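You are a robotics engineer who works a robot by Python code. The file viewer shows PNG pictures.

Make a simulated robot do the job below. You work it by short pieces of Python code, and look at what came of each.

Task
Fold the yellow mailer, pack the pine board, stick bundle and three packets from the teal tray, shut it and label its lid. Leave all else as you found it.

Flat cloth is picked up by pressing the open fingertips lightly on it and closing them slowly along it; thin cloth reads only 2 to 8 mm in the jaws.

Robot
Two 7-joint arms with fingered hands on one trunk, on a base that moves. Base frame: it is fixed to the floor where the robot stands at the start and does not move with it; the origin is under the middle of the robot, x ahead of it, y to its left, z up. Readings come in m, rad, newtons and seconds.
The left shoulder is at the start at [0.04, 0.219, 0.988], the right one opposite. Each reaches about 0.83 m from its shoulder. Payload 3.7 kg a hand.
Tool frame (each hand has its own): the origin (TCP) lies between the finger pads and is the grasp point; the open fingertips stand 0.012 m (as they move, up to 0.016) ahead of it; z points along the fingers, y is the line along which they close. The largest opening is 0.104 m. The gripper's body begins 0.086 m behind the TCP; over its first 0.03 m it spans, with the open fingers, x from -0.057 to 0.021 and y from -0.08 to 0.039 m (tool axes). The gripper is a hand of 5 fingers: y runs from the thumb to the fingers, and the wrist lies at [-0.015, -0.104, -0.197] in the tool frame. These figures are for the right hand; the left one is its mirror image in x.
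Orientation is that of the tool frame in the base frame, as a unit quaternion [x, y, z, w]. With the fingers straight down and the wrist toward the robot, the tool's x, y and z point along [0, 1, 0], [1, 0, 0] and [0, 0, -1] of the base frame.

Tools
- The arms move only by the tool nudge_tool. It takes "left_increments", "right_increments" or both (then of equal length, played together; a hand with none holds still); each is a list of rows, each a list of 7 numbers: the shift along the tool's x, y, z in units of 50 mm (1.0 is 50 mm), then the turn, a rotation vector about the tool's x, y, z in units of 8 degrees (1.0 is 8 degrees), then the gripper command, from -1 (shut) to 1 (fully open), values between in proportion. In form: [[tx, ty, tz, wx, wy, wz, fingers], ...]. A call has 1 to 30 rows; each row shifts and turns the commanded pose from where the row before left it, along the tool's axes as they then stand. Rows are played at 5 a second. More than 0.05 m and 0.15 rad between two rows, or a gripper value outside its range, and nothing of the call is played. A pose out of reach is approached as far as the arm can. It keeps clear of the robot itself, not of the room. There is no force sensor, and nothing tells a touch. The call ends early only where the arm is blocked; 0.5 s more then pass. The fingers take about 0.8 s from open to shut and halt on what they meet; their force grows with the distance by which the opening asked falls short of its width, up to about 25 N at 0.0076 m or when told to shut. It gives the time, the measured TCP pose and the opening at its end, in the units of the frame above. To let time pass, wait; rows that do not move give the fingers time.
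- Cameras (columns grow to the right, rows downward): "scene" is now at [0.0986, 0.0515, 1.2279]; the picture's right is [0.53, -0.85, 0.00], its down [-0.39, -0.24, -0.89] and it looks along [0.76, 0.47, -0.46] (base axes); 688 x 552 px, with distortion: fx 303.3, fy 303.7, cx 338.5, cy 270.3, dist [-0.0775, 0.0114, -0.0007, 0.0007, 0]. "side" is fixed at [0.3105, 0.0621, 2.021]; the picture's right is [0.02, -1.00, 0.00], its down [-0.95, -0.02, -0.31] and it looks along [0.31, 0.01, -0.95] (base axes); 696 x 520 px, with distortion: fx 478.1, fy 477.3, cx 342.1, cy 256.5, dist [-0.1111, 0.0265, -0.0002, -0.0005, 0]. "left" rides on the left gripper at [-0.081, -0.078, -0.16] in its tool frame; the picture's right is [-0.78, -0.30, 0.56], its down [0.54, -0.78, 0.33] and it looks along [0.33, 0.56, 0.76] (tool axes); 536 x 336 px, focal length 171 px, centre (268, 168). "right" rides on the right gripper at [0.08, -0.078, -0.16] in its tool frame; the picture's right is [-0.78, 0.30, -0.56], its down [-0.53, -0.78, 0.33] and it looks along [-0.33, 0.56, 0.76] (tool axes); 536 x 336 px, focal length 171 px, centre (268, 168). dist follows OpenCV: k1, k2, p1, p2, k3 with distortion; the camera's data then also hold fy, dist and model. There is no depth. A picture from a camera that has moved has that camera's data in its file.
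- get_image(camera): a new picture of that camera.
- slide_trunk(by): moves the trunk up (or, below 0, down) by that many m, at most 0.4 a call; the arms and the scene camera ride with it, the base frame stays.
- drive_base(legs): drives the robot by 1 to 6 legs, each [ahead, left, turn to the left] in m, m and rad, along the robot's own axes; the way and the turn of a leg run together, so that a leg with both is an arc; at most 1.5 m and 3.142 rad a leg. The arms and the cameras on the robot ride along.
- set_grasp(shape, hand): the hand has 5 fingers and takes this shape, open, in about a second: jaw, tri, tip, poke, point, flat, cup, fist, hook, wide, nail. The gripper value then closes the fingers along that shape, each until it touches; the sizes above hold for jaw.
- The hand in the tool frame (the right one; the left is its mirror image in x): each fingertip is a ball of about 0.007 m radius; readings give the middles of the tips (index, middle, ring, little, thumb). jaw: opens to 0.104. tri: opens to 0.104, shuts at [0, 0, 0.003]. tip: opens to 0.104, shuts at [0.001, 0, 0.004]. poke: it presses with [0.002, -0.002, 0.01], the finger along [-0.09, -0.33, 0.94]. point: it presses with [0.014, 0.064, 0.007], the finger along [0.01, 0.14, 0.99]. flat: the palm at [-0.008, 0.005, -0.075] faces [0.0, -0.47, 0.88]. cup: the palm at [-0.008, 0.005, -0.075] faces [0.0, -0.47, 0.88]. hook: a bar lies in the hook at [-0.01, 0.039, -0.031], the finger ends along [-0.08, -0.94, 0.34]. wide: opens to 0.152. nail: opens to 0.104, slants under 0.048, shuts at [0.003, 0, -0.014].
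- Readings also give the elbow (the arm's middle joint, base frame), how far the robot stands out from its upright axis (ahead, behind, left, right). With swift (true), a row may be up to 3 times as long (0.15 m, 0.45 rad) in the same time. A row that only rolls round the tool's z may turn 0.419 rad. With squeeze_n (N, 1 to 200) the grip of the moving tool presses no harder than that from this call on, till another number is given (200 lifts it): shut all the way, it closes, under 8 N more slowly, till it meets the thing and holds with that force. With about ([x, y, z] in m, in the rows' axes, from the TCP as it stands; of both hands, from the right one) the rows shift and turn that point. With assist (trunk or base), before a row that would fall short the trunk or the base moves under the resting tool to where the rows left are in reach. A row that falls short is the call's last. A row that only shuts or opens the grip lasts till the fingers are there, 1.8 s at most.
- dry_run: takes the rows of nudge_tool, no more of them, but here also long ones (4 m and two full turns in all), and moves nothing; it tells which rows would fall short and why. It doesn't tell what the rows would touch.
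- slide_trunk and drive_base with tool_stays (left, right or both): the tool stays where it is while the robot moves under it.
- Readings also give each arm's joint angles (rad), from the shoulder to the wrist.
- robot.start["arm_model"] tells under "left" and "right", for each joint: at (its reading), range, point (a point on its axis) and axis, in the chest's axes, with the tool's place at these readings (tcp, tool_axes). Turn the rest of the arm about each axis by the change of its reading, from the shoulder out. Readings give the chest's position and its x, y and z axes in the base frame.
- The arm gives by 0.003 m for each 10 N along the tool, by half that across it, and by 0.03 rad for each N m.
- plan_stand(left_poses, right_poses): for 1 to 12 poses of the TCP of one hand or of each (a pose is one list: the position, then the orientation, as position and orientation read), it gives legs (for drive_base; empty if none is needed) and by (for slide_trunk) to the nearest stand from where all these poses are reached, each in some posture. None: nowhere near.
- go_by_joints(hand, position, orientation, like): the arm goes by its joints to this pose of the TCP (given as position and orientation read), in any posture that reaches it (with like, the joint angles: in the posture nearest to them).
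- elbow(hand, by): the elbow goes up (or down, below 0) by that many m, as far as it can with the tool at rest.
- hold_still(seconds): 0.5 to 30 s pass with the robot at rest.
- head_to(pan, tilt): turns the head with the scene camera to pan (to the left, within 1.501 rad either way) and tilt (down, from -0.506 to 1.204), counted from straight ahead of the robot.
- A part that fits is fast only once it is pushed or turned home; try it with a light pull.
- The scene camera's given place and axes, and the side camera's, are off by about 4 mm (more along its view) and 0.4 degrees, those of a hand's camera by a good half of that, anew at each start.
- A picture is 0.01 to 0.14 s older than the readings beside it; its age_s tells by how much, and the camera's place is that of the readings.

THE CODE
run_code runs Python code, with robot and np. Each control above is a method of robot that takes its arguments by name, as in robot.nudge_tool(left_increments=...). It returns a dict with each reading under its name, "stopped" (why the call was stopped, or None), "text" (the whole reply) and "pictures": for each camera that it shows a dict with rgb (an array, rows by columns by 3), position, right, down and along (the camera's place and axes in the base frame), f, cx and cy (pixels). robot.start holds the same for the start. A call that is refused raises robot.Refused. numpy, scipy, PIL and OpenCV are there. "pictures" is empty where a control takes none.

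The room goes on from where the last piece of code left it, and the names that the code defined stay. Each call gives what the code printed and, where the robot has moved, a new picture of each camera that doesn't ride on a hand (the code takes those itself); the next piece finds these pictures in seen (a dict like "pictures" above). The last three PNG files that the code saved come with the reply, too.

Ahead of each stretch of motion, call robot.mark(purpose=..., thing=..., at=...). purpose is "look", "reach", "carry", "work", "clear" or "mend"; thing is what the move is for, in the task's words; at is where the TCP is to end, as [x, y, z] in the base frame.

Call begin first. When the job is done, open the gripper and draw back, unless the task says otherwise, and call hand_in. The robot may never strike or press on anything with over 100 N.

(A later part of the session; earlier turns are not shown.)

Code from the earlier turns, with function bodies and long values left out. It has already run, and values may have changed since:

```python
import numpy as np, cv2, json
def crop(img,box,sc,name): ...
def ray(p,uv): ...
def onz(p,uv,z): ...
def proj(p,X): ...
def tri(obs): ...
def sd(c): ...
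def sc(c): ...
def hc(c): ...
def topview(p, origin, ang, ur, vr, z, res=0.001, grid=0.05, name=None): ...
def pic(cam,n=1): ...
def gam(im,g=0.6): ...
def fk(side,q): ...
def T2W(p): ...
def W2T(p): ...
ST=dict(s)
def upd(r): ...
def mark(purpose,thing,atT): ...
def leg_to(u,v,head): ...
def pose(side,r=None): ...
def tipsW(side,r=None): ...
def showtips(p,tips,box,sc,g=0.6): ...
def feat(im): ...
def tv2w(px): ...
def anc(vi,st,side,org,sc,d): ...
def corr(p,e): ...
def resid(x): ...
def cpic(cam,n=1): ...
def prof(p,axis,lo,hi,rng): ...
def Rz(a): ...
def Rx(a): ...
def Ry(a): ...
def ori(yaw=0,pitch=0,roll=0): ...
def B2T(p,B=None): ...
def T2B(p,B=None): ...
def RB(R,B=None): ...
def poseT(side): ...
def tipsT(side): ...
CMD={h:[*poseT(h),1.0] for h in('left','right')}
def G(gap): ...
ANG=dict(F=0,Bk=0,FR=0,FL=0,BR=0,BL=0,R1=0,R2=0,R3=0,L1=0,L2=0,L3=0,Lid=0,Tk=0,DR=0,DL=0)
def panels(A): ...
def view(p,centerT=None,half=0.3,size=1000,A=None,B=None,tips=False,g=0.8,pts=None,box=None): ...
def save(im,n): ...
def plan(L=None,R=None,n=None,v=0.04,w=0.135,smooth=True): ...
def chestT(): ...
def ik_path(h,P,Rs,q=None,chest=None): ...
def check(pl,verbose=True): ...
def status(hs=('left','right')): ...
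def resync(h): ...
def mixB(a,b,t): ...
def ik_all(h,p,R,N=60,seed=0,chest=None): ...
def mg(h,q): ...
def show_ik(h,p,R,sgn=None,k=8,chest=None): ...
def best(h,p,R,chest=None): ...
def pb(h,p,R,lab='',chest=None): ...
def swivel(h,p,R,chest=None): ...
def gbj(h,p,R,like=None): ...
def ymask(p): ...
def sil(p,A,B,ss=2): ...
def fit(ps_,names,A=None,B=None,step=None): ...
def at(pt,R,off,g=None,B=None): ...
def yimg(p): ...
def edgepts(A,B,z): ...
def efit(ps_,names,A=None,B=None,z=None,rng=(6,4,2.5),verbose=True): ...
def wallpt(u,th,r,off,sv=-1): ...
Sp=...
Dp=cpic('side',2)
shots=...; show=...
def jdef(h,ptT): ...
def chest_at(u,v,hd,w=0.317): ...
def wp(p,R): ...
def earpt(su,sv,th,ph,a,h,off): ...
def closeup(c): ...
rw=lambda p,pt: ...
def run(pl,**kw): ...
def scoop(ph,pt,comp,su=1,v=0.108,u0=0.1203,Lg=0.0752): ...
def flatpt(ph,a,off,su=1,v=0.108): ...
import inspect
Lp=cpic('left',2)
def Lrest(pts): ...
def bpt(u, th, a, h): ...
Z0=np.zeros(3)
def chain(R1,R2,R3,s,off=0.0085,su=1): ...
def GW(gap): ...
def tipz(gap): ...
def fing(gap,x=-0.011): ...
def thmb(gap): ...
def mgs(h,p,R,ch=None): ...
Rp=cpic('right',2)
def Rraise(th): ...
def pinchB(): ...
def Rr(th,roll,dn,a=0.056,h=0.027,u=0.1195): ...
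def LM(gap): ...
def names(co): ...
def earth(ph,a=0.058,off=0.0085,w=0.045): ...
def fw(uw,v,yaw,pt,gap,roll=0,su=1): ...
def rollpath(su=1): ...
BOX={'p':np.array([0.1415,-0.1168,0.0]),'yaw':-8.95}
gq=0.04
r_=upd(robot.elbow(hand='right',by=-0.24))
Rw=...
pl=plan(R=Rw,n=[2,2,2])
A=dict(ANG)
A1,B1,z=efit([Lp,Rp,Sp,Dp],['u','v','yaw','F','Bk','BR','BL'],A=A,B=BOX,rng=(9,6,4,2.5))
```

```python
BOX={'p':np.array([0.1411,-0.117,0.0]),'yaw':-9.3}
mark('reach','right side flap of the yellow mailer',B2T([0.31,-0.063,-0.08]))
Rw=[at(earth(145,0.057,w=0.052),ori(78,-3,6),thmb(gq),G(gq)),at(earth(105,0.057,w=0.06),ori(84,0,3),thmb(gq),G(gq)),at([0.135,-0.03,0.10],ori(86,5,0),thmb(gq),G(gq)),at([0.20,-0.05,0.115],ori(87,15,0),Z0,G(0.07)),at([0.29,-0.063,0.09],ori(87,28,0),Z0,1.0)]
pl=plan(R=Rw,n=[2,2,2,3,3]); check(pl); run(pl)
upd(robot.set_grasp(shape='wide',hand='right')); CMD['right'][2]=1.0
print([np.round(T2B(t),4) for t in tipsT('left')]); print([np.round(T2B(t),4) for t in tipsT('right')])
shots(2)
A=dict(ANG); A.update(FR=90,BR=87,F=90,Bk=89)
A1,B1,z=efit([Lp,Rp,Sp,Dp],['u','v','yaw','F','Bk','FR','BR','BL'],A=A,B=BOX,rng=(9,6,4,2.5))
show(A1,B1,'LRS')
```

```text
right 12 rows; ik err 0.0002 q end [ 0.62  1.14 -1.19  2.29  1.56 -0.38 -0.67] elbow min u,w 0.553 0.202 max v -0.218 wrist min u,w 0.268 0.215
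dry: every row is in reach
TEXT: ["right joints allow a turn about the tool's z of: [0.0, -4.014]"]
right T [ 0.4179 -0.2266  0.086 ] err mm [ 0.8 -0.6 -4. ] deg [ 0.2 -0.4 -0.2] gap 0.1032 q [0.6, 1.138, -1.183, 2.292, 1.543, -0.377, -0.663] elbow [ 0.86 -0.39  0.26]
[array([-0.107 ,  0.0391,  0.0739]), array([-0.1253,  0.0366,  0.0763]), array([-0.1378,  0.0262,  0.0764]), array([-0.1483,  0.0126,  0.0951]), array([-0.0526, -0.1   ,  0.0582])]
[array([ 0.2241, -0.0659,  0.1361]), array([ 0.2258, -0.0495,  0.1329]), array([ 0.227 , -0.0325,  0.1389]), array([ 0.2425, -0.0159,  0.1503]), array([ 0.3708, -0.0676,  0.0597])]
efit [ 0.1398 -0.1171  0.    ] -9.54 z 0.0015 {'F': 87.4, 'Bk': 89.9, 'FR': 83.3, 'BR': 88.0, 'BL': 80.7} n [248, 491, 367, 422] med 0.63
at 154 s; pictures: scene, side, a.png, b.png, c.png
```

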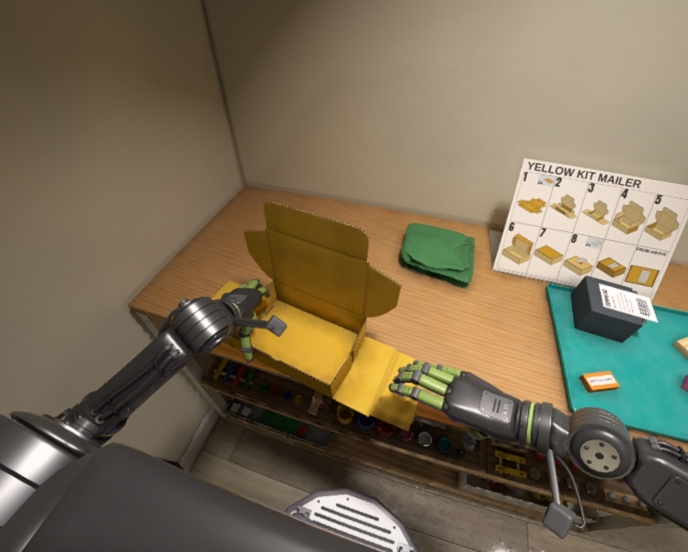

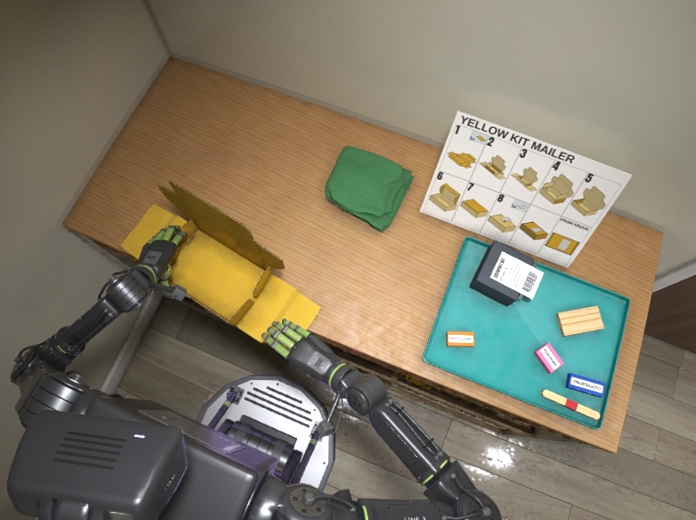

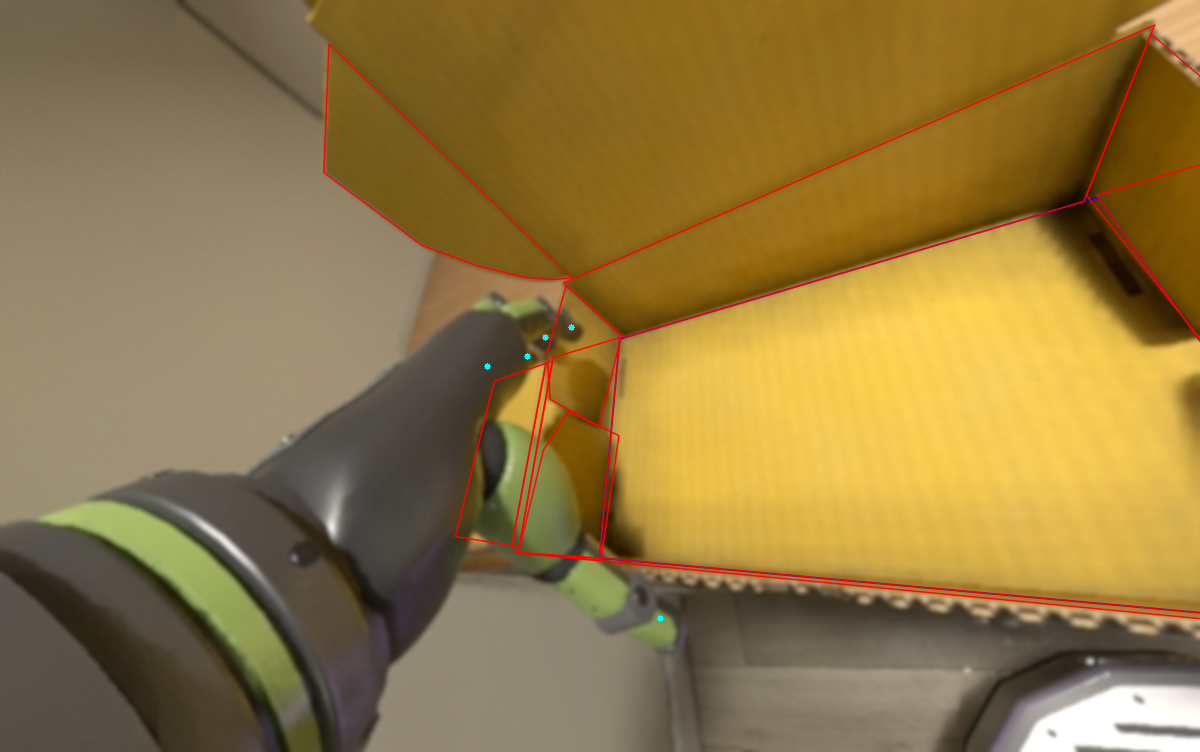

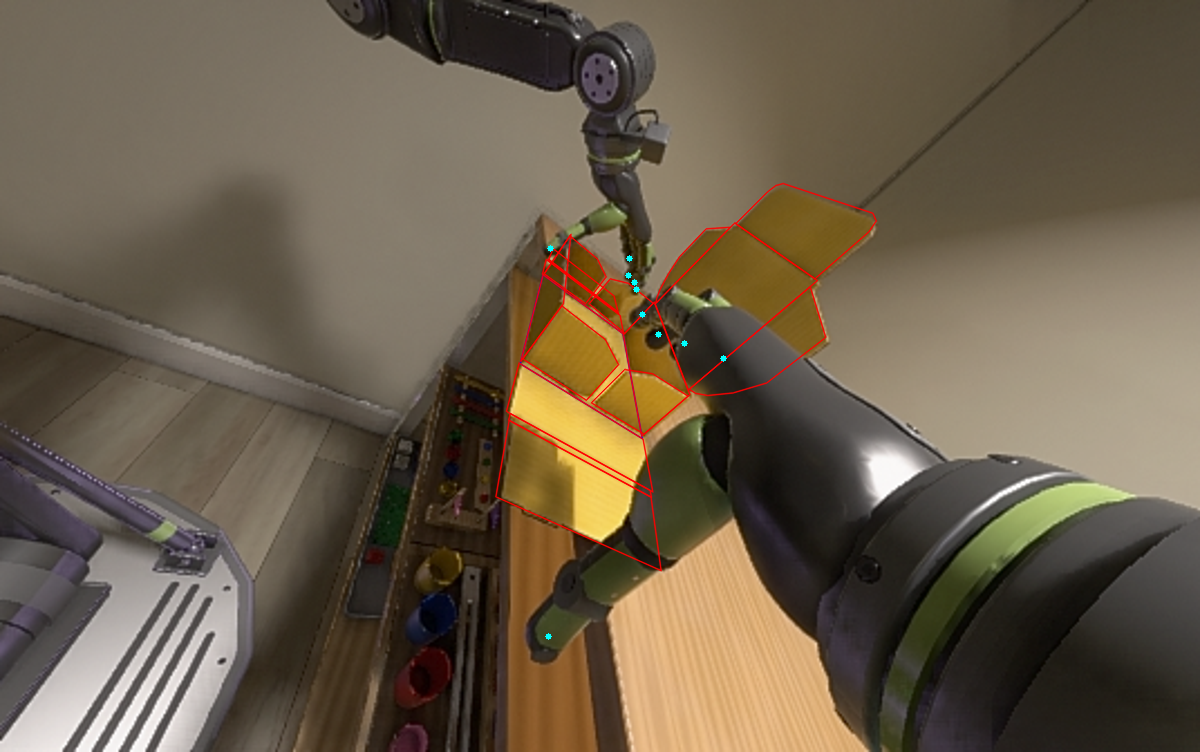

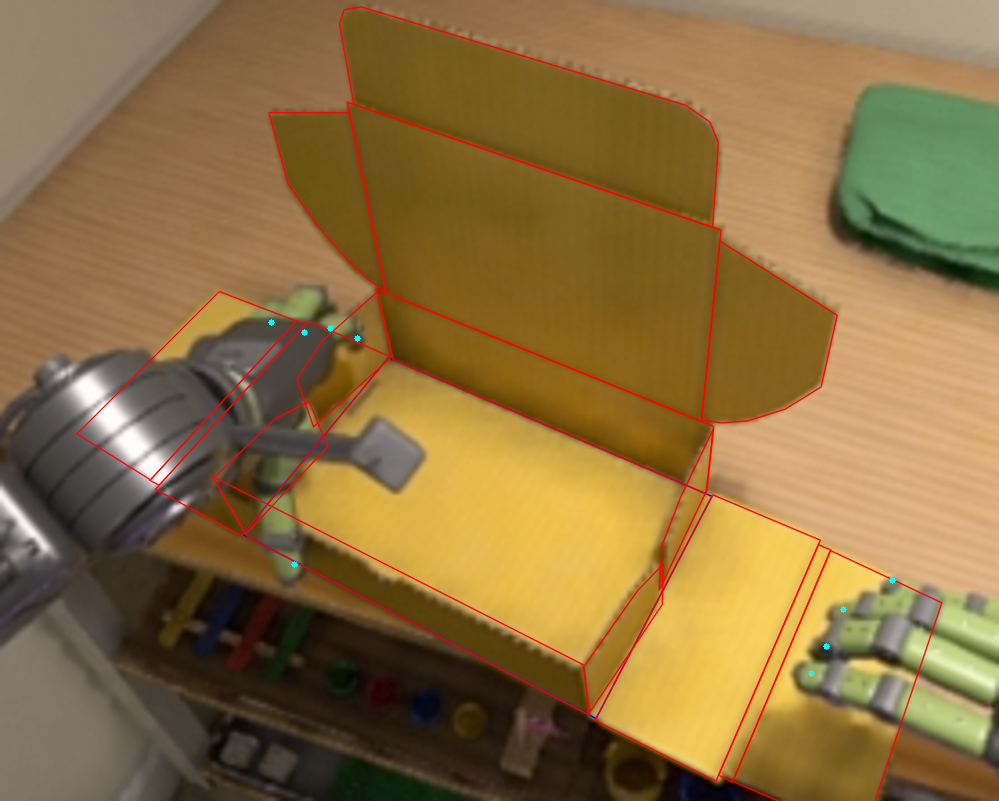

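```python
BOX={'p':np.array([0.1402,-0.1171,0.0]),'yaw':-9.5}
ANG.update(F=87,Bk=90,FR=85,BR=88,BL=80,Lid=-1)
RP=rollpath()
pl=plan(R=RP,n=[3,2,2,1,2,2,2,2,2,3,2,1]); check(pl)
print(type(pl['right']), [type(x_) for x_ in pl['right']] if isinstance(pl['right'],(tuple,list)) else pl['right'].keys())
for k in (2,4,6,8,10):
    pl_=plan(R=RP[:k+1],n=[3,2,2,1,2,2,2,2,2,3,2,1][:k+1]); check(pl_)
# table edge in box coordinates
for u in (0.26,0.30,0.36,0.45): 
    e=T2B([B2T([u,0,0])[0],-0.151,0]); print(np.round(e,3))
```

```text
right 25 rows; ik err 0.0002 q end [ 1.94 -0.15 -2.52  1.73  2.74  0.04 -0.7 ] elbow min u,w 0.517 0.126 max v -0.174 wrist min u,w 0.352 -0.043
dry: every row is in reach
<class 'dict'> dict_keys(['rows', 'P', 'R', 'g'])
right 8 rows; ik err 0.0002 q end [-0.    0.68 -0.77  1.45  2.58 -0.89 -2.27] elbow min u,w 0.765 0.126 max v -0.391 wrist min u,w 0.601 -0.043
dry: every row is in reach
right 11 rows; ik err 0.0002 q end [ 0.06  0.87 -0.83  1.84  2.53 -0.63 -2.03] elbow min u,w 0.765 0.126 max v -0.391 wrist min u,w 0.601 -0.043
dry: every row is in reach
right 15 rows; ik err 0.0002 q end [ 0.75  0.84 -1.39  2.04  2.2  -0.2  -1.34] elbow min u,w 0.765 0.126 max v -0.327 wrist min u,w 0.535 -0.043
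dry: every row is in reach
right 19 rows; ik err 0.0002 q end [ 1.19  0.54 -1.81  1.85  2.19  0.02 -1.06] elbow min u,w 0.722 0.126 max v -0.225 wrist min u,w 0.451 -0.043
dry: every row is in reach
right 24 rows; ik err 0.0002 q end [ 1.94 -0.13 -2.5   1.74  2.73  0.05 -0.7 ] elbow min u,w 0.523 0.126 max v -0.174 wrist min u,w 0.352 -0.043
dry: every row is in reach
[0.259 0.009 0.   ]
[0.297 0.015 0.   ]
[0.356 0.025 0.   ]
[0.443 0.04  0.   ]
at 154 s; pictures: scene, side
```

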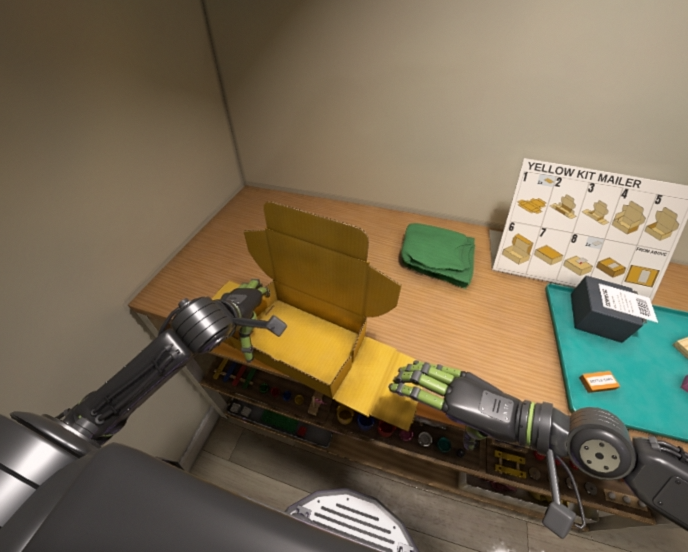

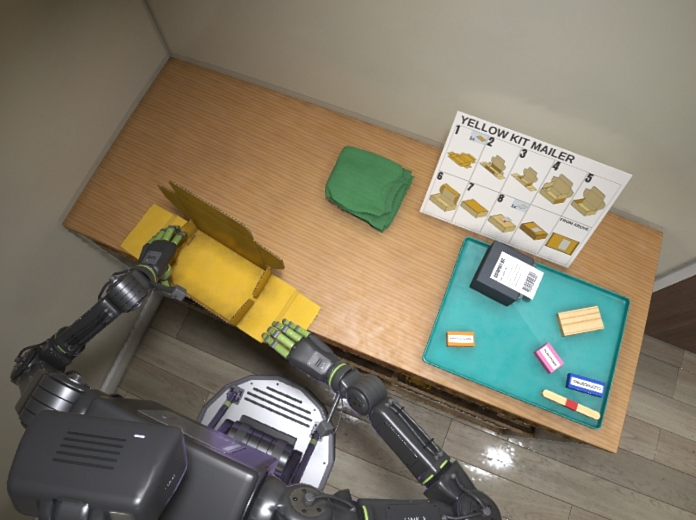

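```python
def lowq(h,p,R,wtarget,q=None):
    # follow the self-motion (finite-difference null space) until the elbow is at height wtarget
    q=np.array(ST[h+'_joint angles'] if q is None else q,float)
    return q
out=ik_path('right',pl['right']['P'][:3],pl['right']['R'][:3])
print(type(out),[np.shape(o) for o in out])
sols=ik_all('right',CMD['right'][0],CMD['right'][1],N=80)
print(type(sols),len(sols)); 
for s in sorted(sols,key=lambda s:s[2][2]):
    if s[0][5]<0 and s[0][4]>0: print(np.round(s[0],2),np.round(s[2],2))
crop(Sp['rgb'],(400,340,688,500),4,'a.png')
```

```text
Traceback (most recent call last):
  File "code102", line 6, in <module>
    print(type(out),[np.shape(o) for o in out])
                     ~~~~~~~~^^^
ValueError: setting an array element with a sequence. The requested array has an inhomogeneous shape after 1 dimensions. The detected shape was (4,) + inhomogeneous part.
at 154 s; pictures: none, as the robot has not moved
```

```python
print(len(out), out[-1])
sols=ik_all('right',CMD['right'][0],CMD['right'][1],N=80)
print(type(sols),len(sols)); 
for s in sorted(sols,key=lambda s:s[2][2]):
    if s[0][5]<0 and s[0][4]>0: print(np.round(s[0],2),np.round(s[2],2))
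crop(Sp['rgb'],(400,340,688,500),4,'a.png')
```

```text
3 (array([ 0.12603563,  1.12932848, -0.87643974,  2.04194571,  2.42444859,
       -0.48026041, -1.78988192]), np.float64(9.523725313399534e-05), array([ 0.85576799, -0.4533143 ,  0.23378451]), array([ 0.66215165, -0.265121  ,  0.11875323]))
<class 'list'> 43
[-0.12  0.07  0.07  2.29  1.19 -1.65 -0.94] [ 0.6  -0.5   0.06]
[-0.1  -0.11  0.16  2.29  1.1  -1.83 -1.02] [ 0.54 -0.5   0.07]
[-0.06 -0.27  0.26  2.29  1.01 -1.98 -1.11] [ 0.5  -0.49  0.07]
[-0.12  0.27 -0.04  2.29  1.26 -1.46 -0.87] [ 0.66 -0.5   0.07]
[-0.06 -0.29  0.28  2.29  0.99 -2.   -1.12] [ 0.49 -0.48  0.08]
[-0.08  0.55 -0.22  2.29  1.35 -1.16 -0.78] [ 0.74 -0.49  0.11]
[-0.05  0.65 -0.3   2.29  1.38 -1.05 -0.76] [ 0.76 -0.48  0.12]
[-0.03  0.68 -0.32  2.29  1.39 -1.01 -0.75] [ 0.77 -0.47  0.13]
[ 0.41  1.08 -0.94  2.29  1.52 -0.5  -0.66] [ 0.85 -0.41  0.23]
[ 0.83  1.16 -1.43  2.29  1.58 -0.29 -0.65] [ 0.86 -0.37  0.28]
[ 0.95  1.16 -1.56  2.29  1.6  -0.24 -0.66] [ 0.86 -0.37  0.3 ]
[ 1.18  1.15 -1.82  2.29  1.67 -0.14 -0.69] [ 0.86 -0.35  0.32]
[ 1.44  1.1  -2.13  2.29  2.86 -0.02 -1.83] [ 0.85 -0.33  0.35]
[ 1.44  1.1  -2.13  2.29  2.86 -0.02 -1.83] [ 0.85 -0.33  0.35]
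at 154 s; pictures: a.png
```

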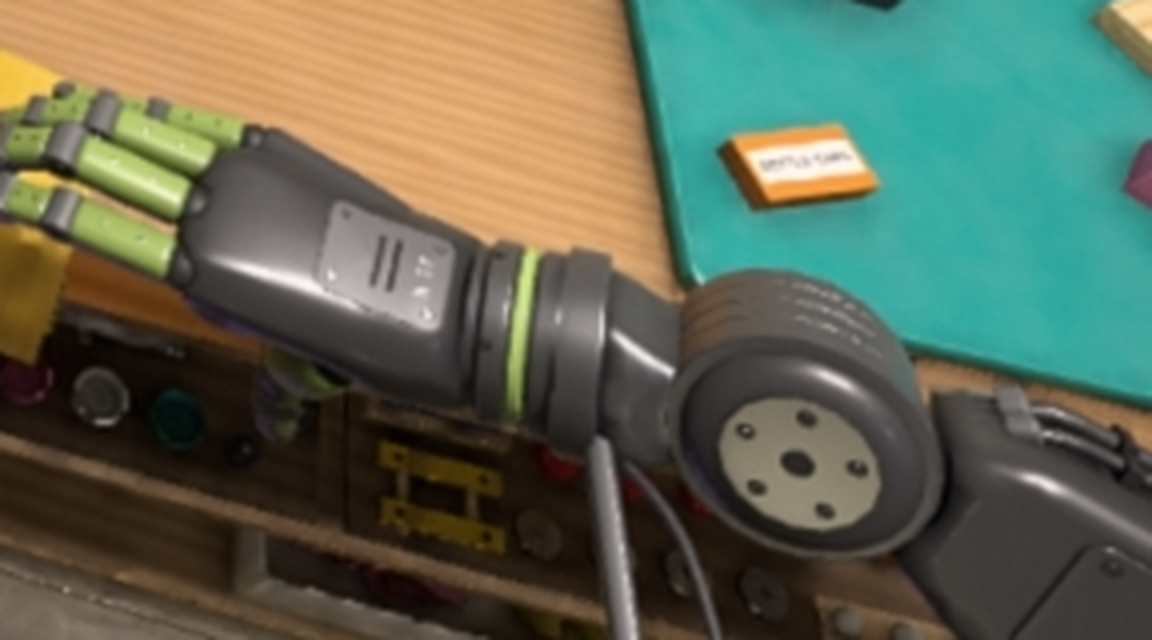

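```python
for q0_ in ([-0.05,0.65,-0.3,2.29,1.38,-1.05,-0.76],[-0.12,0.27,-0.04,2.29,1.26,-1.46,-0.87]):
    out=ik_path('right',pl['right']['P'],pl['right']['R'],q=np.array(q0_))
    for o in out[::3]: print(np.round(o[0],2),round(o[1],4),np.round(o[2],2),np.round(o[3],2))
    print()
```

```text
[-0.05  0.65 -0.29  2.29  1.38 -1.05 -0.76] 0.0002 [ 0.76 -0.48  0.12] [ 0.6  -0.25  0.21]
[-0.32  0.6  -0.13  1.89  1.9  -1.06 -1.59] 0.0001 [ 0.75 -0.55  0.12] [ 0.68 -0.27  0.07]
[-0.22  0.42 -0.16  1.43  2.05 -1.26 -1.99] 0.0 [ 0.7  -0.53  0.09] [ 0.68 -0.27 -0.04]
[-0.24  0.4  -0.21  1.61  1.98 -1.14 -1.85] 0.0001 [ 0.69 -0.54  0.09] [ 0.64 -0.26 -0.01]
[-0.19  0.49 -0.28  1.94  1.82 -0.99 -1.46] 0.0001 [ 0.72 -0.52  0.1 ] [ 0.61 -0.25  0.09]
[ 0.09  0.42 -0.48  2.04  1.47 -0.91 -0.99] 0.0 [ 0.7  -0.44  0.09] [ 0.53 -0.21  0.16]
[ 0.27  0.25 -0.62  1.89  1.26 -0.93 -0.83] 0.0002 [ 0.64 -0.39  0.09] [ 0.47 -0.17  0.18]
[ 0.43  0.17 -0.75  1.84  0.94 -1.13 -0.52] 0.0001 [ 0.61 -0.34  0.1 ] [ 0.41 -0.16  0.21]
[ 0.61  0.06 -0.89  1.74  0.77 -1.43 -0.32] 0.0 [ 0.58 -0.29  0.13] [ 0.35 -0.15  0.25]

[-0.12  0.27 -0.04  2.29  1.26 -1.46 -0.87] 0.0001 [ 0.66 -0.5   0.07] [ 0.6  -0.25  0.22]
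[-0.32  0.26  0.14  1.89  1.64 -1.41 -1.51] 0.0001 [ 0.66 -0.56  0.08] [ 0.68 -0.27  0.07]
[-0.23  0.19  0.13  1.43  1.76 -1.5  -1.91] 0.0002 [ 0.64 -0.54  0.07] [ 0.68 -0.27 -0.04]
[-0.26  0.13  0.08  1.61  1.7  -1.41 -1.77] 0.0001 [ 0.62 -0.55  0.07] [ 0.64 -0.26 -0.01]
[-0.24  0.15  0.01  1.94  1.57 -1.35 -1.41] 0.0001 [ 0.62 -0.54  0.07] [ 0.61 -0.25  0.09]
[-0.04  0.07 -0.19  2.04  1.29 -1.31 -1.07] 0.0001 [ 0.59 -0.48  0.06] [ 0.53 -0.21  0.16]
[ 0.12 -0.04 -0.33  1.89  1.1  -1.26 -0.99] 0.0002 [ 0.56 -0.43  0.07] [ 0.47 -0.17  0.18]
[ 0.26 -0.08 -0.49  1.84  0.78 -1.38 -0.74] 0.0001 [ 0.54 -0.39  0.08] [ 0.41 -0.16  0.21]
[ 0.42 -0.13 -0.64  1.74  0.56 -1.61 -0.55] 0.0 [ 0.52 -0.34  0.1 ] [ 0.35 -0.15  0.25]
at 154 s; pictures: none, as the robot has not moved
```

```python
r_=upd(robot.elbow(hand='right',by=-0.14)); print(r_['stopped'])
pl=plan(R=RP[:3],n=[3,2,2]); check(pl); run(pl,squeeze_n=14)
print([np.round(T2B(t),4) for t in tipsT('right')])
shots(2); show(ANG,BOX,'RS')
```

```text
None
right 8 rows; ik err 0.0002 q end [-0.2   0.35 -0.2   1.44  1.98 -1.2  -1.97] elbow min u,w 0.68 0.085 max v -0.481 wrist min u,w 0.601 -0.043
dry: every row is in reach
TEXT: ["right joints allow a turn about the tool's z of: [1.222, -2.094]"]
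right T [ 0.4301 -0.2292 -0.091 ] err mm [ 3.1  2.  -1.1] deg [ 0.4  0.  -0.1] gap 0.1513 q [-0.204, 0.326, -0.164, 1.438, 1.958, -1.23, -1.963] elbow [ 0.67 -0.53  0.08]
[array([ 0.2614, -0.0671, -0.0186]), array([ 0.262 , -0.0492, -0.0187]), array([ 0.2657, -0.0338, -0.0163]), array([ 0.2861, -0.0177, -0.0077]), array([ 0.3689, -0.0659, -0.1452])]
at 158 s; pictures: scene, side, a.png, b.png
```

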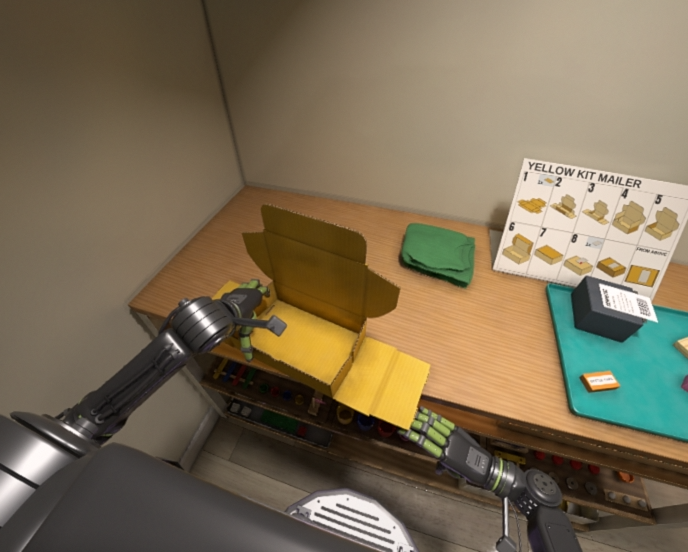

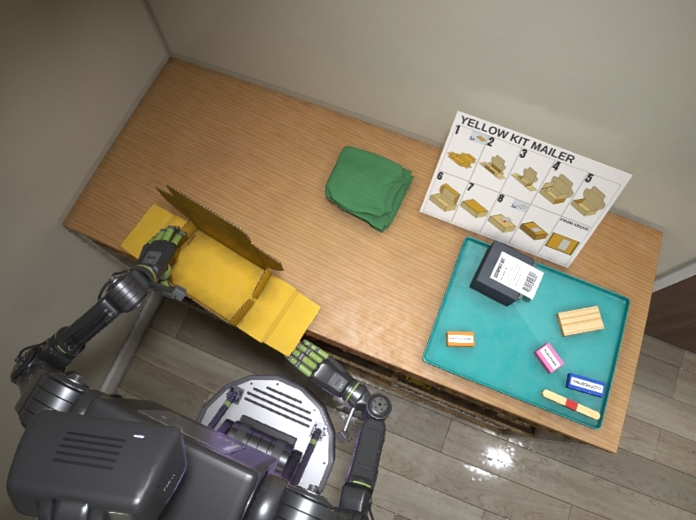

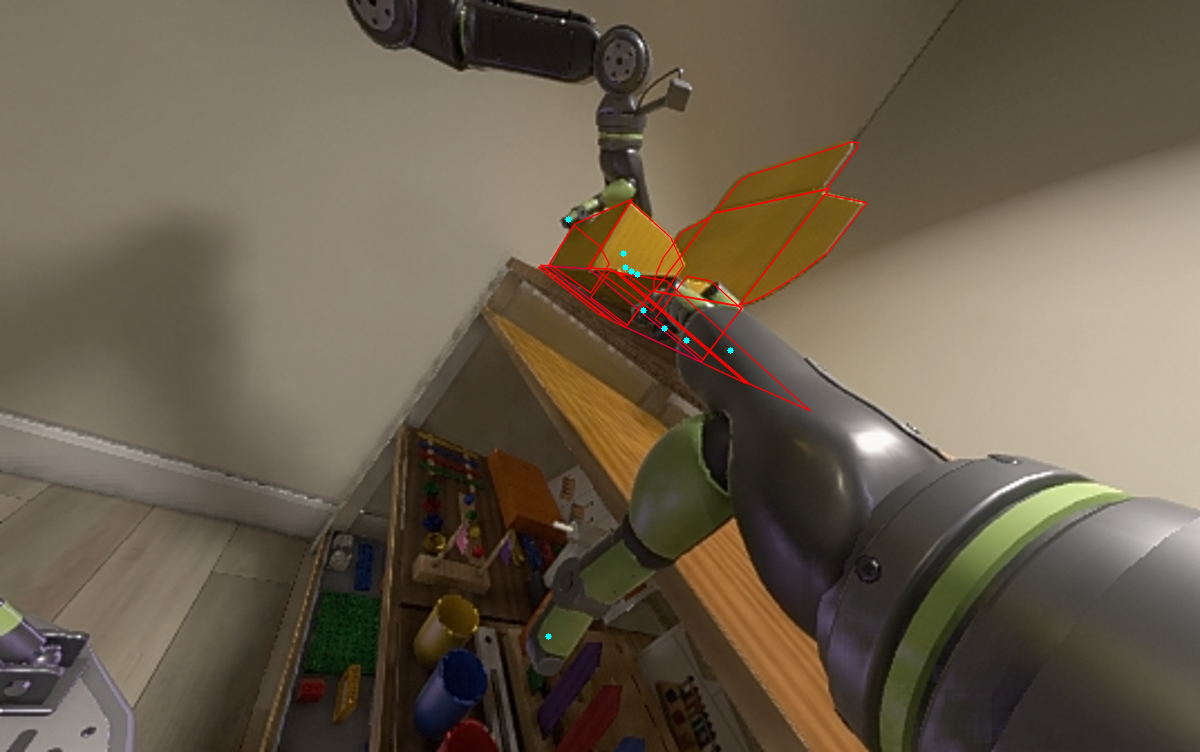

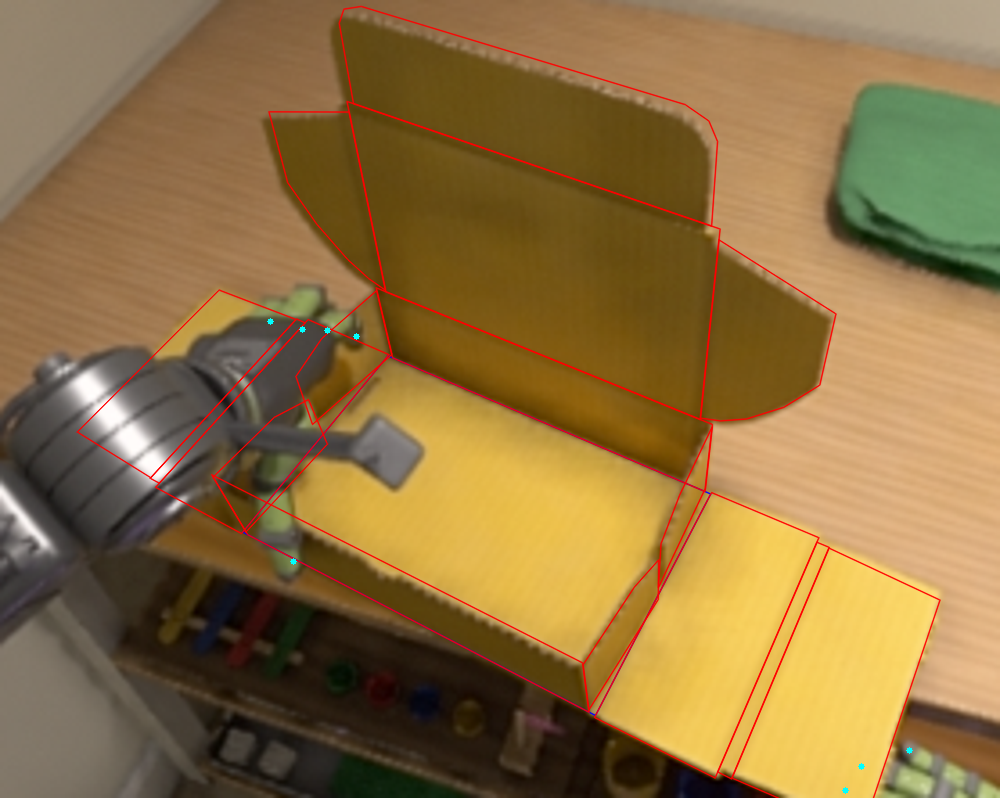

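```python
mark('work','right side wall of the yellow mailer',RP[6][0])
Rw=[fw(chain(10,4,4,.051)-[0,0.006],-0.052,87,50,0.152),fw(chain(25,11,10,.051),-0.052,88,48,0.152),fw(chain(42,19,17,.051),-0.048,90,45,0.125)]
pl=plan(R=Rw,n=[1,2,2]); run(pl)
print([np.round(T2B(t),4) for t in tipsT('right')])
shots(2)
A=dict(ANG); A.update(R1=42,R2=19,R3=17,Bk=90.5)
A1,B1,z=efit([Lp,Rp,Sp,Dp],['u','v','yaw','F','Bk','Lid','R1','R2','R3'],A=A,B=BOX,rng=(12,9,6,4,2.5))
show(A1,B1,'RSD')
```

```text
TEXT: ["right joints allow a turn about the tool's z of: [1.396, -4.538]"]
right T [ 0.3794 -0.2137  0.0534] err mm [ 4.3  2.5 -0.5] deg [ 0.3  0.1 -0.2] gap 0.1302 q [-0.133, 0.454, -0.286, 2.0, 1.705, -1.005, -1.312] elbow [ 0.7  -0.5   0.09]
[array([ 0.2066, -0.0621,  0.1049]), array([ 0.2061, -0.0445,  0.1062]), array([ 0.207 , -0.0282,  0.1088]), array([ 0.2237, -0.0127,  0.1213]), array([ 0.3061, -0.0558,  0.0064])]
efit [ 0.1405 -0.1108  0.    ] -7.76 z 0.0015 {'F': 86.1, 'Bk': 100.4, 'Lid': -13.4, 'R1': 52.2, 'R2': -40.6, 'R3': 37.1} n [138, 294, 177, 382] med 0.85
at 160 s; pictures: scene, side, a.png, b.png, c.png
```

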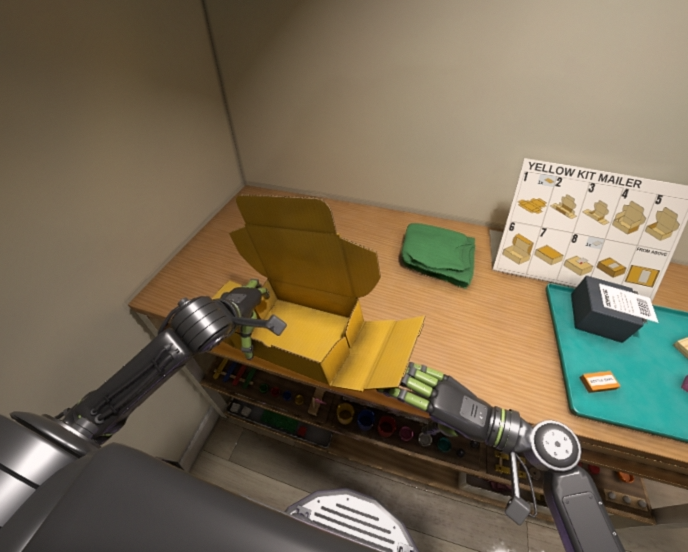

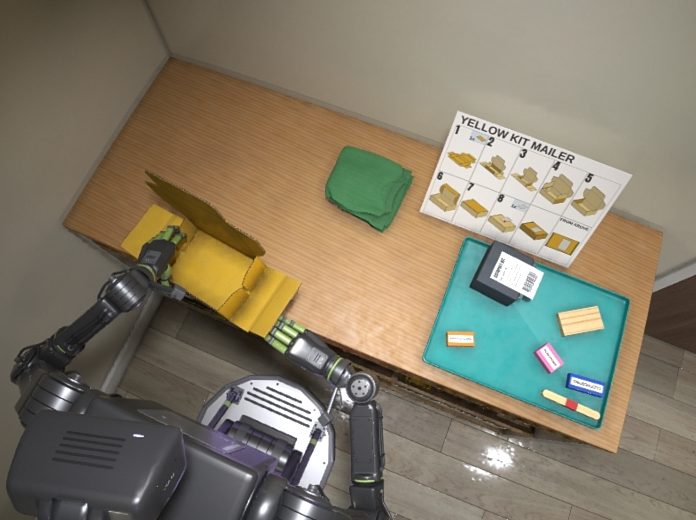

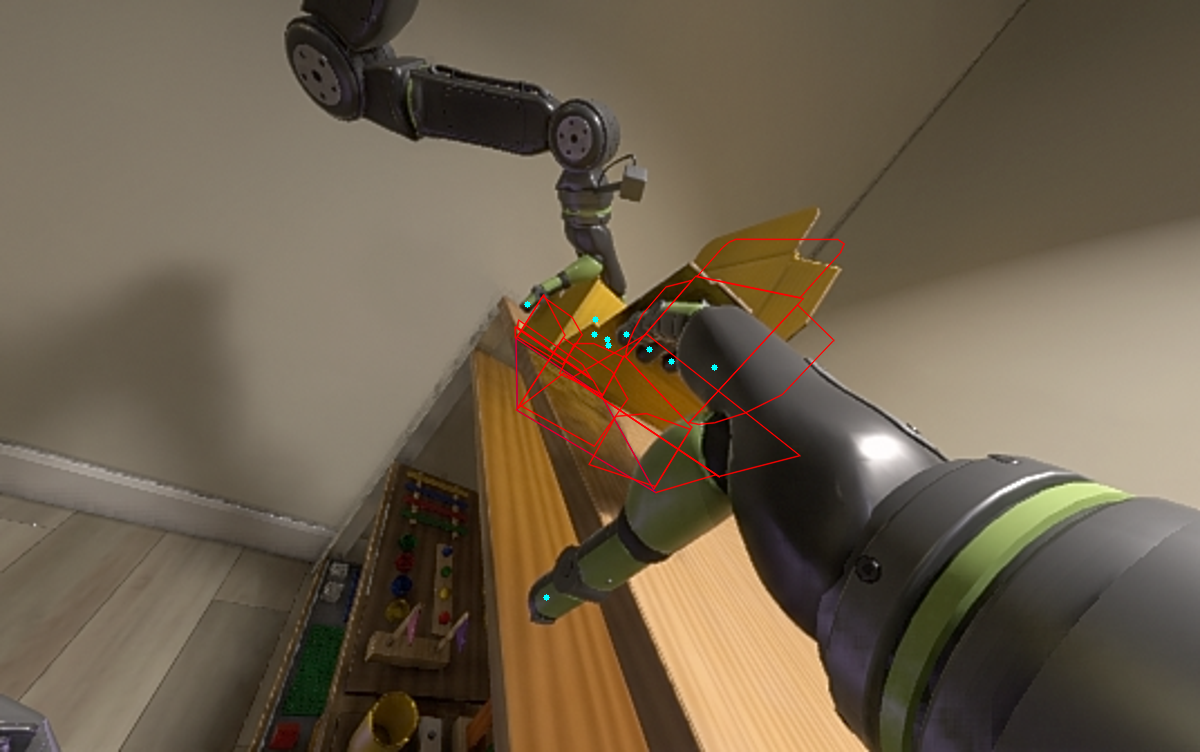

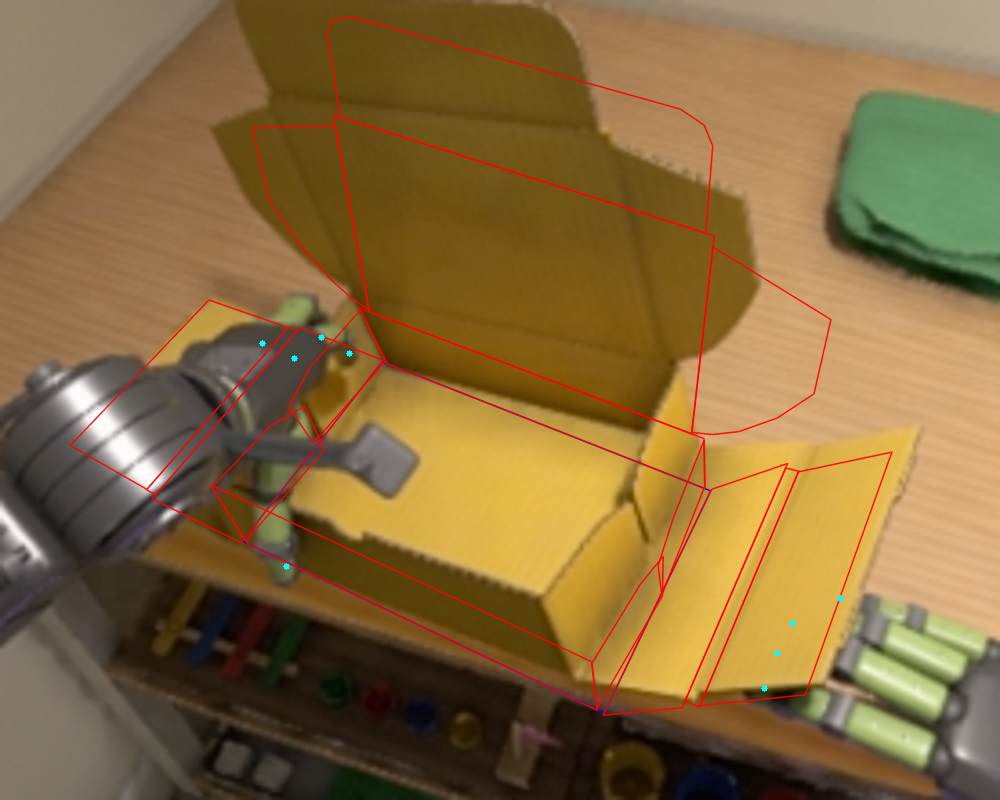

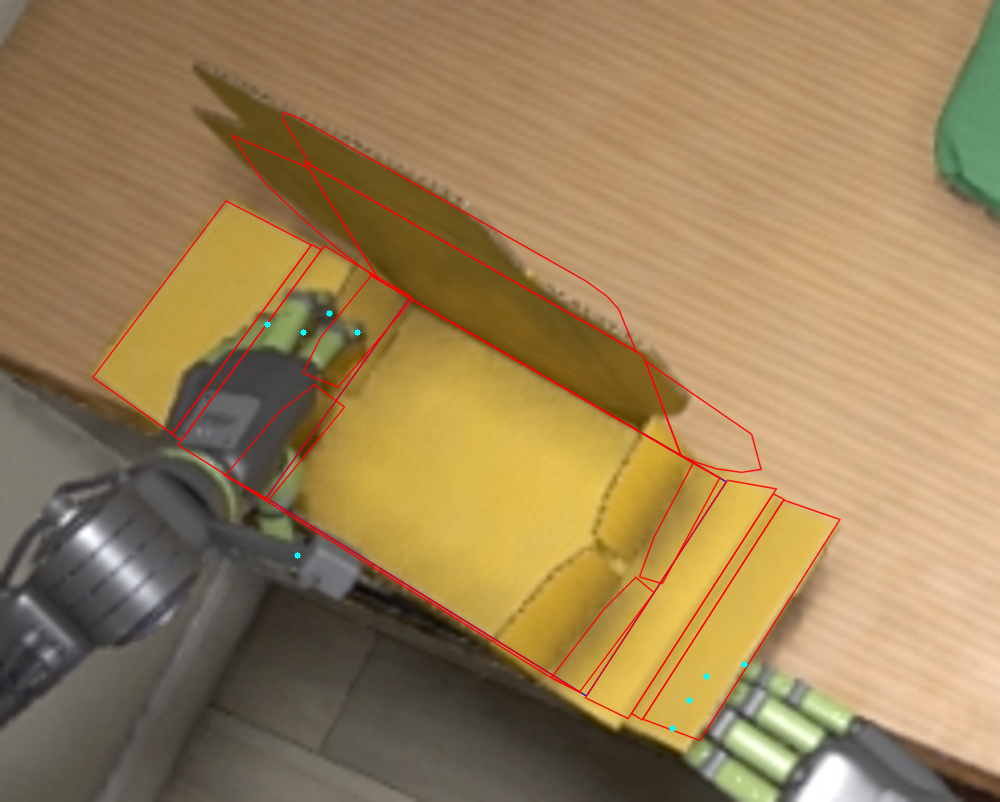

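```python
_panels=panels
def panels(A):
    tl=A.get('tl',0.0); tr=A.get('tr',0.0)
    A_=dict(A)
    if tl: A_['L1']=A_['L1']+tl
    P_=_panels(A_)
    if not tl and not tr: return P_
    out_={}
    for k_,v_ in P_.items():
        v_=np.array(v_,float)
        for ang_,u0_,sg_ in ((tl,-0.1243,1),(tr,0.1243,-1)):
            if ang_:
                t_=np.radians(ang_)*sg_; du=v_[:,0]-u0_; dw=v_[:,2].copy()
                v_[:,0]=u0_+du*np.cos(t_)-dw*np.sin(t_); v_[:,2]=du*np.sin(t_)+dw*np.cos(t_)
        out_[k_]=v_
    return out_
A=dict(ANG); A.update(tl=10,R1=25,R2=10,R3=10,Bk=90,F=89,Lid=0)
A1,B1,z=efit([Lp,Rp,Sp,Dp],['u','v','yaw','tl','F','Bk','R1','R3'],A=A,B=BOX,rng=(12,9,6,4,2.5))
show(A1,B1,'LRS')
print([np.round(T2B(t,B1),4) for t in tipsT('left')]); status()
```

```text
efit [ 0.1398 -0.1163  0.    ] -9.18 z 0.0015 {'tl': 12.1, 'F': 89.1, 'Bk': 90.9, 'R1': 21.5, 'R3': 5.2} n [206, 431, 384, 355] med 0.67
[array([-0.1047,  0.0344,  0.0714]), array([-0.1257,  0.0344,  0.0755]), array([-0.135 ,  0.0166,  0.0696]), array([-0.1468,  0.0067,  0.0884]), array([-0.0564, -0.0969,  0.0556])]
left T [ 0.0527 -0.1346  0.0587] err mm [-2.2 -1.7  8.6] deg [1.5 0.1 0.6] gap 0.1294 q [-0.112, 0.752, -0.12, 2.347, 0.232, -1.426, 0.801] elbow [-0.08 -0.49  0.15]
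right T [ 0.3794 -0.2137  0.0534] err mm [ 4.3  2.5 -0.5] deg [ 0.3  0.1 -0.2] gap 0.1302 q [-0.133, 0.454, -0.286, 2.0, 1.705, -1.005, -1.312] elbow [ 0.7  -0.5   0.09]
at 160 s; pictures: a.png, b.png, c.png
```

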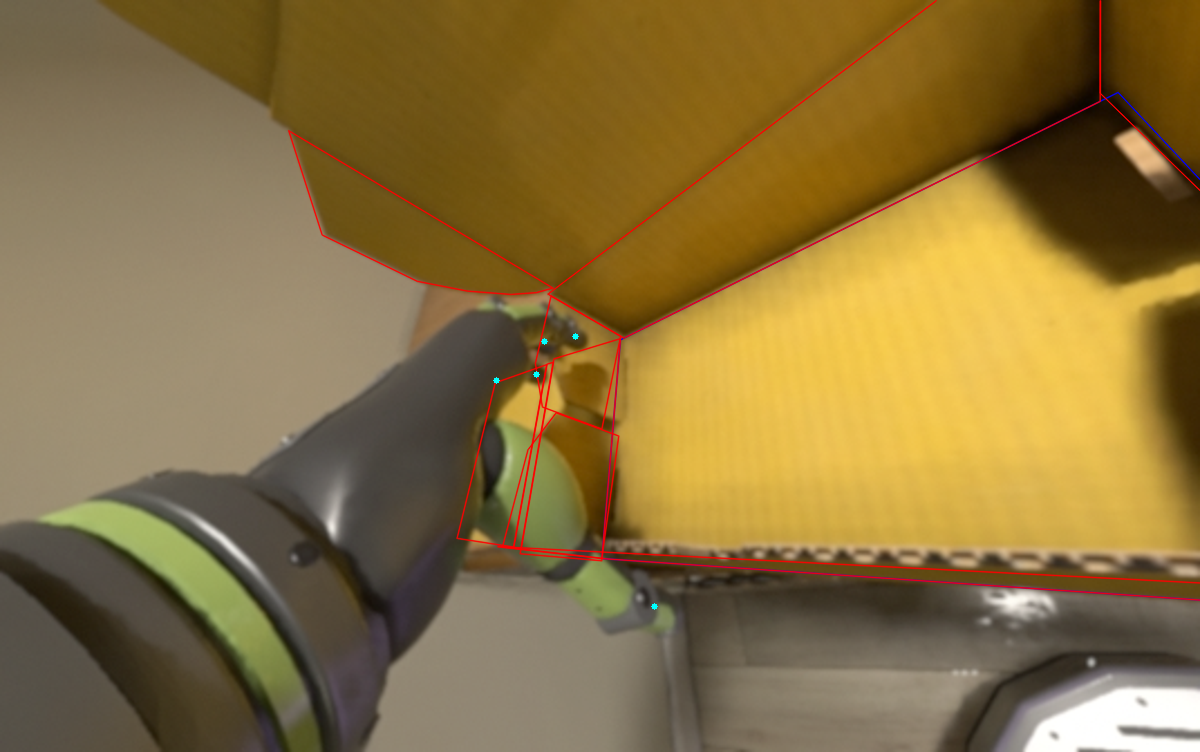

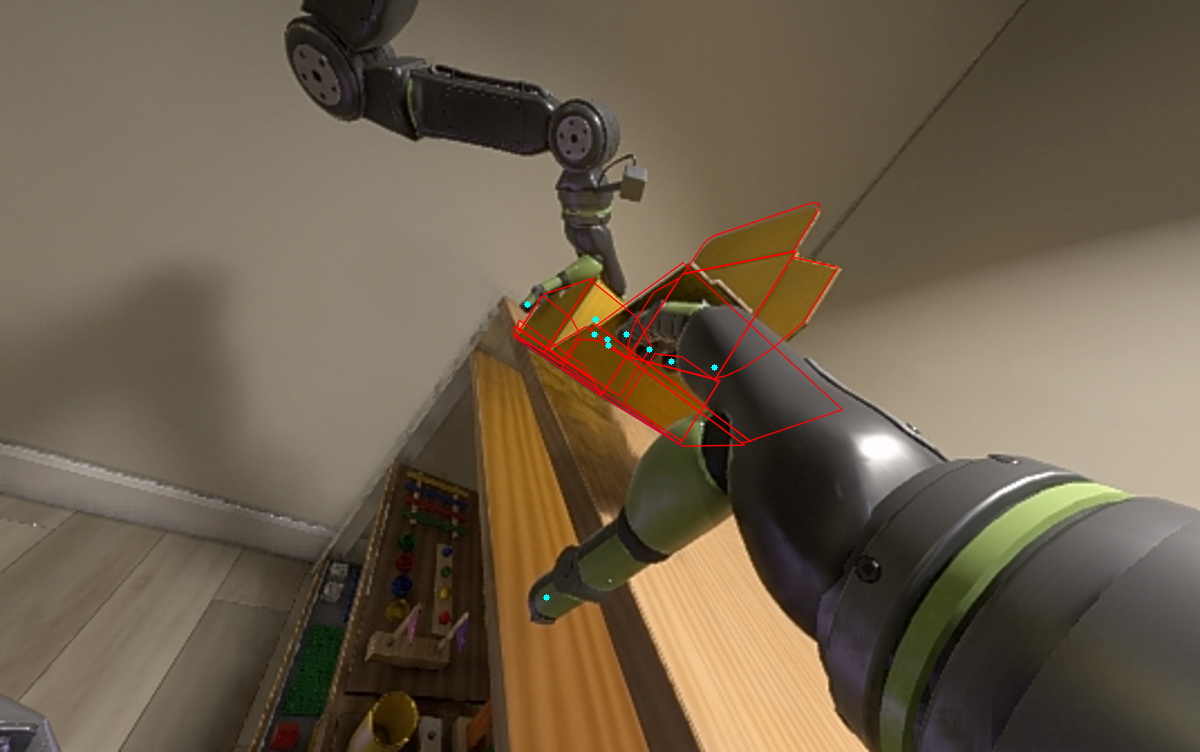

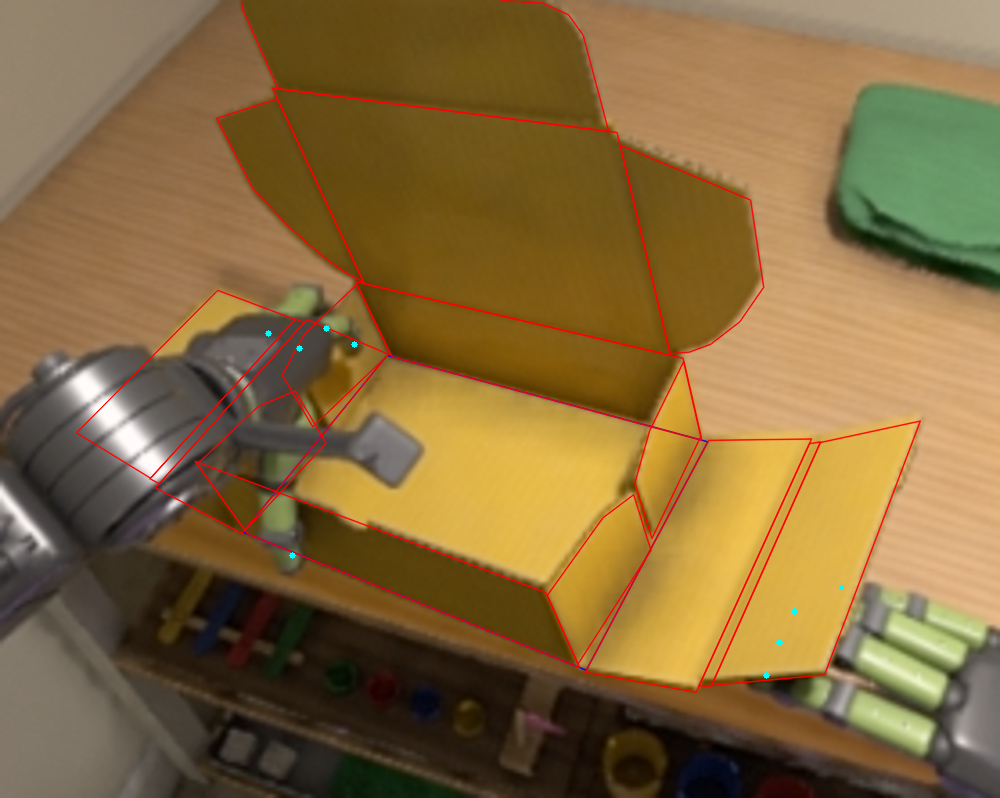

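```python
def Lpitch(deg,gap=0.137,dp=(0,0,0)):
    pc,Rc,gc=CMD['left']; m_=pc+Rc@LM(0.137)+RB(np.eye(3))@np.array(dp)
    a_=Rc@Rx(deg); b_=Rc@Rx(-deg)
    Rn_=a_ if (a_[2,1]>b_[2,1])==(deg>0) else b_
    return (m_-Rn_@LM(gap),Rn_,gc if gap==0.137 else GW(gap))
w_=Lpitch(3.0)
print(np.round(T2B(CMD['left'][0]+CMD['left'][1]@thmb(0.137)),4),'->',np.round(T2B(w_[0]+w_[1]@thmb(0.137)),4))
mark('mend','yellow mailer, tipped by its side flap',w_[0])
Rw=[fw((0.214,0.098),-0.05,90,46,0.135)]
run(plan(L=[w_],R=Rw,n=[3]))
shots(2)
A=dict(A1); A.update(tl=6,R1=28,R2=14,R3=13)
A1,B1,z=efit([Lp,Rp,Sp,Dp],['u','v','yaw','tl','F','Bk','R1','R3'],A=A,B=BOX,rng=(16,12,9,6,4,2.5))
show(A1,B1,'LS')
print([np.round(T2B(t,B1),4) for t in tipsT('left')]);print([np.round(T2B(t,B1),4) for t in tipsT('right')])
```

```text
[-0.0517 -0.0995  0.0514] -> [-0.052  -0.0987  0.0435]
TEXT: ["left joints allow a turn about the tool's z of: [4.363, -1.396]", "right joints allow a turn about the tool's z of: [1.396, -4.363]"]
left T [ 0.0535 -0.1331  0.0545] err mm [-1.3 -0.9  8.3] deg [1.4 0.6 0.5] gap 0.1295 q [-0.157, 0.742, -0.126, 2.351, 0.157, -1.361, 0.81] elbow [-0.08 -0.51  0.15]
right T [ 0.3908 -0.22    0.0385] err mm [ 2.8  0.4 -1.7] deg [ 0.2 -0.2 -0.2] gap 0.1351 q [-0.173, 0.457, -0.255, 1.96, 1.765, -1.028, -1.403] elbow [ 0.71 -0.51  0.09]
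efit [ 0.1394 -0.1159  0.    ] -9.14 z 0.0015 {'tl': 10.7, 'F': 89.3, 'Bk': 91.0, 'R1': 18.6, 'R3': -1.4} n [227, 422, 374, 362] med 0.6
[array([-0.1044,  0.0348,  0.0699]), array([-0.1239,  0.0341,  0.0745]), array([-0.1335,  0.0175,  0.069 ]), array([-0.1448,  0.0068,  0.0877]), array([-0.0549, -0.0962,  0.0488])]
[array([ 0.2187, -0.069 ,  0.0966]), array([ 0.2166, -0.0521,  0.0956]), array([ 0.2192, -0.0343,  0.0984]), array([ 0.2381, -0.0198,  0.1091]), array([ 0.3229, -0.0629, -0.0096])]
at 161 s; pictures: scene, side, a.png, b.png
```

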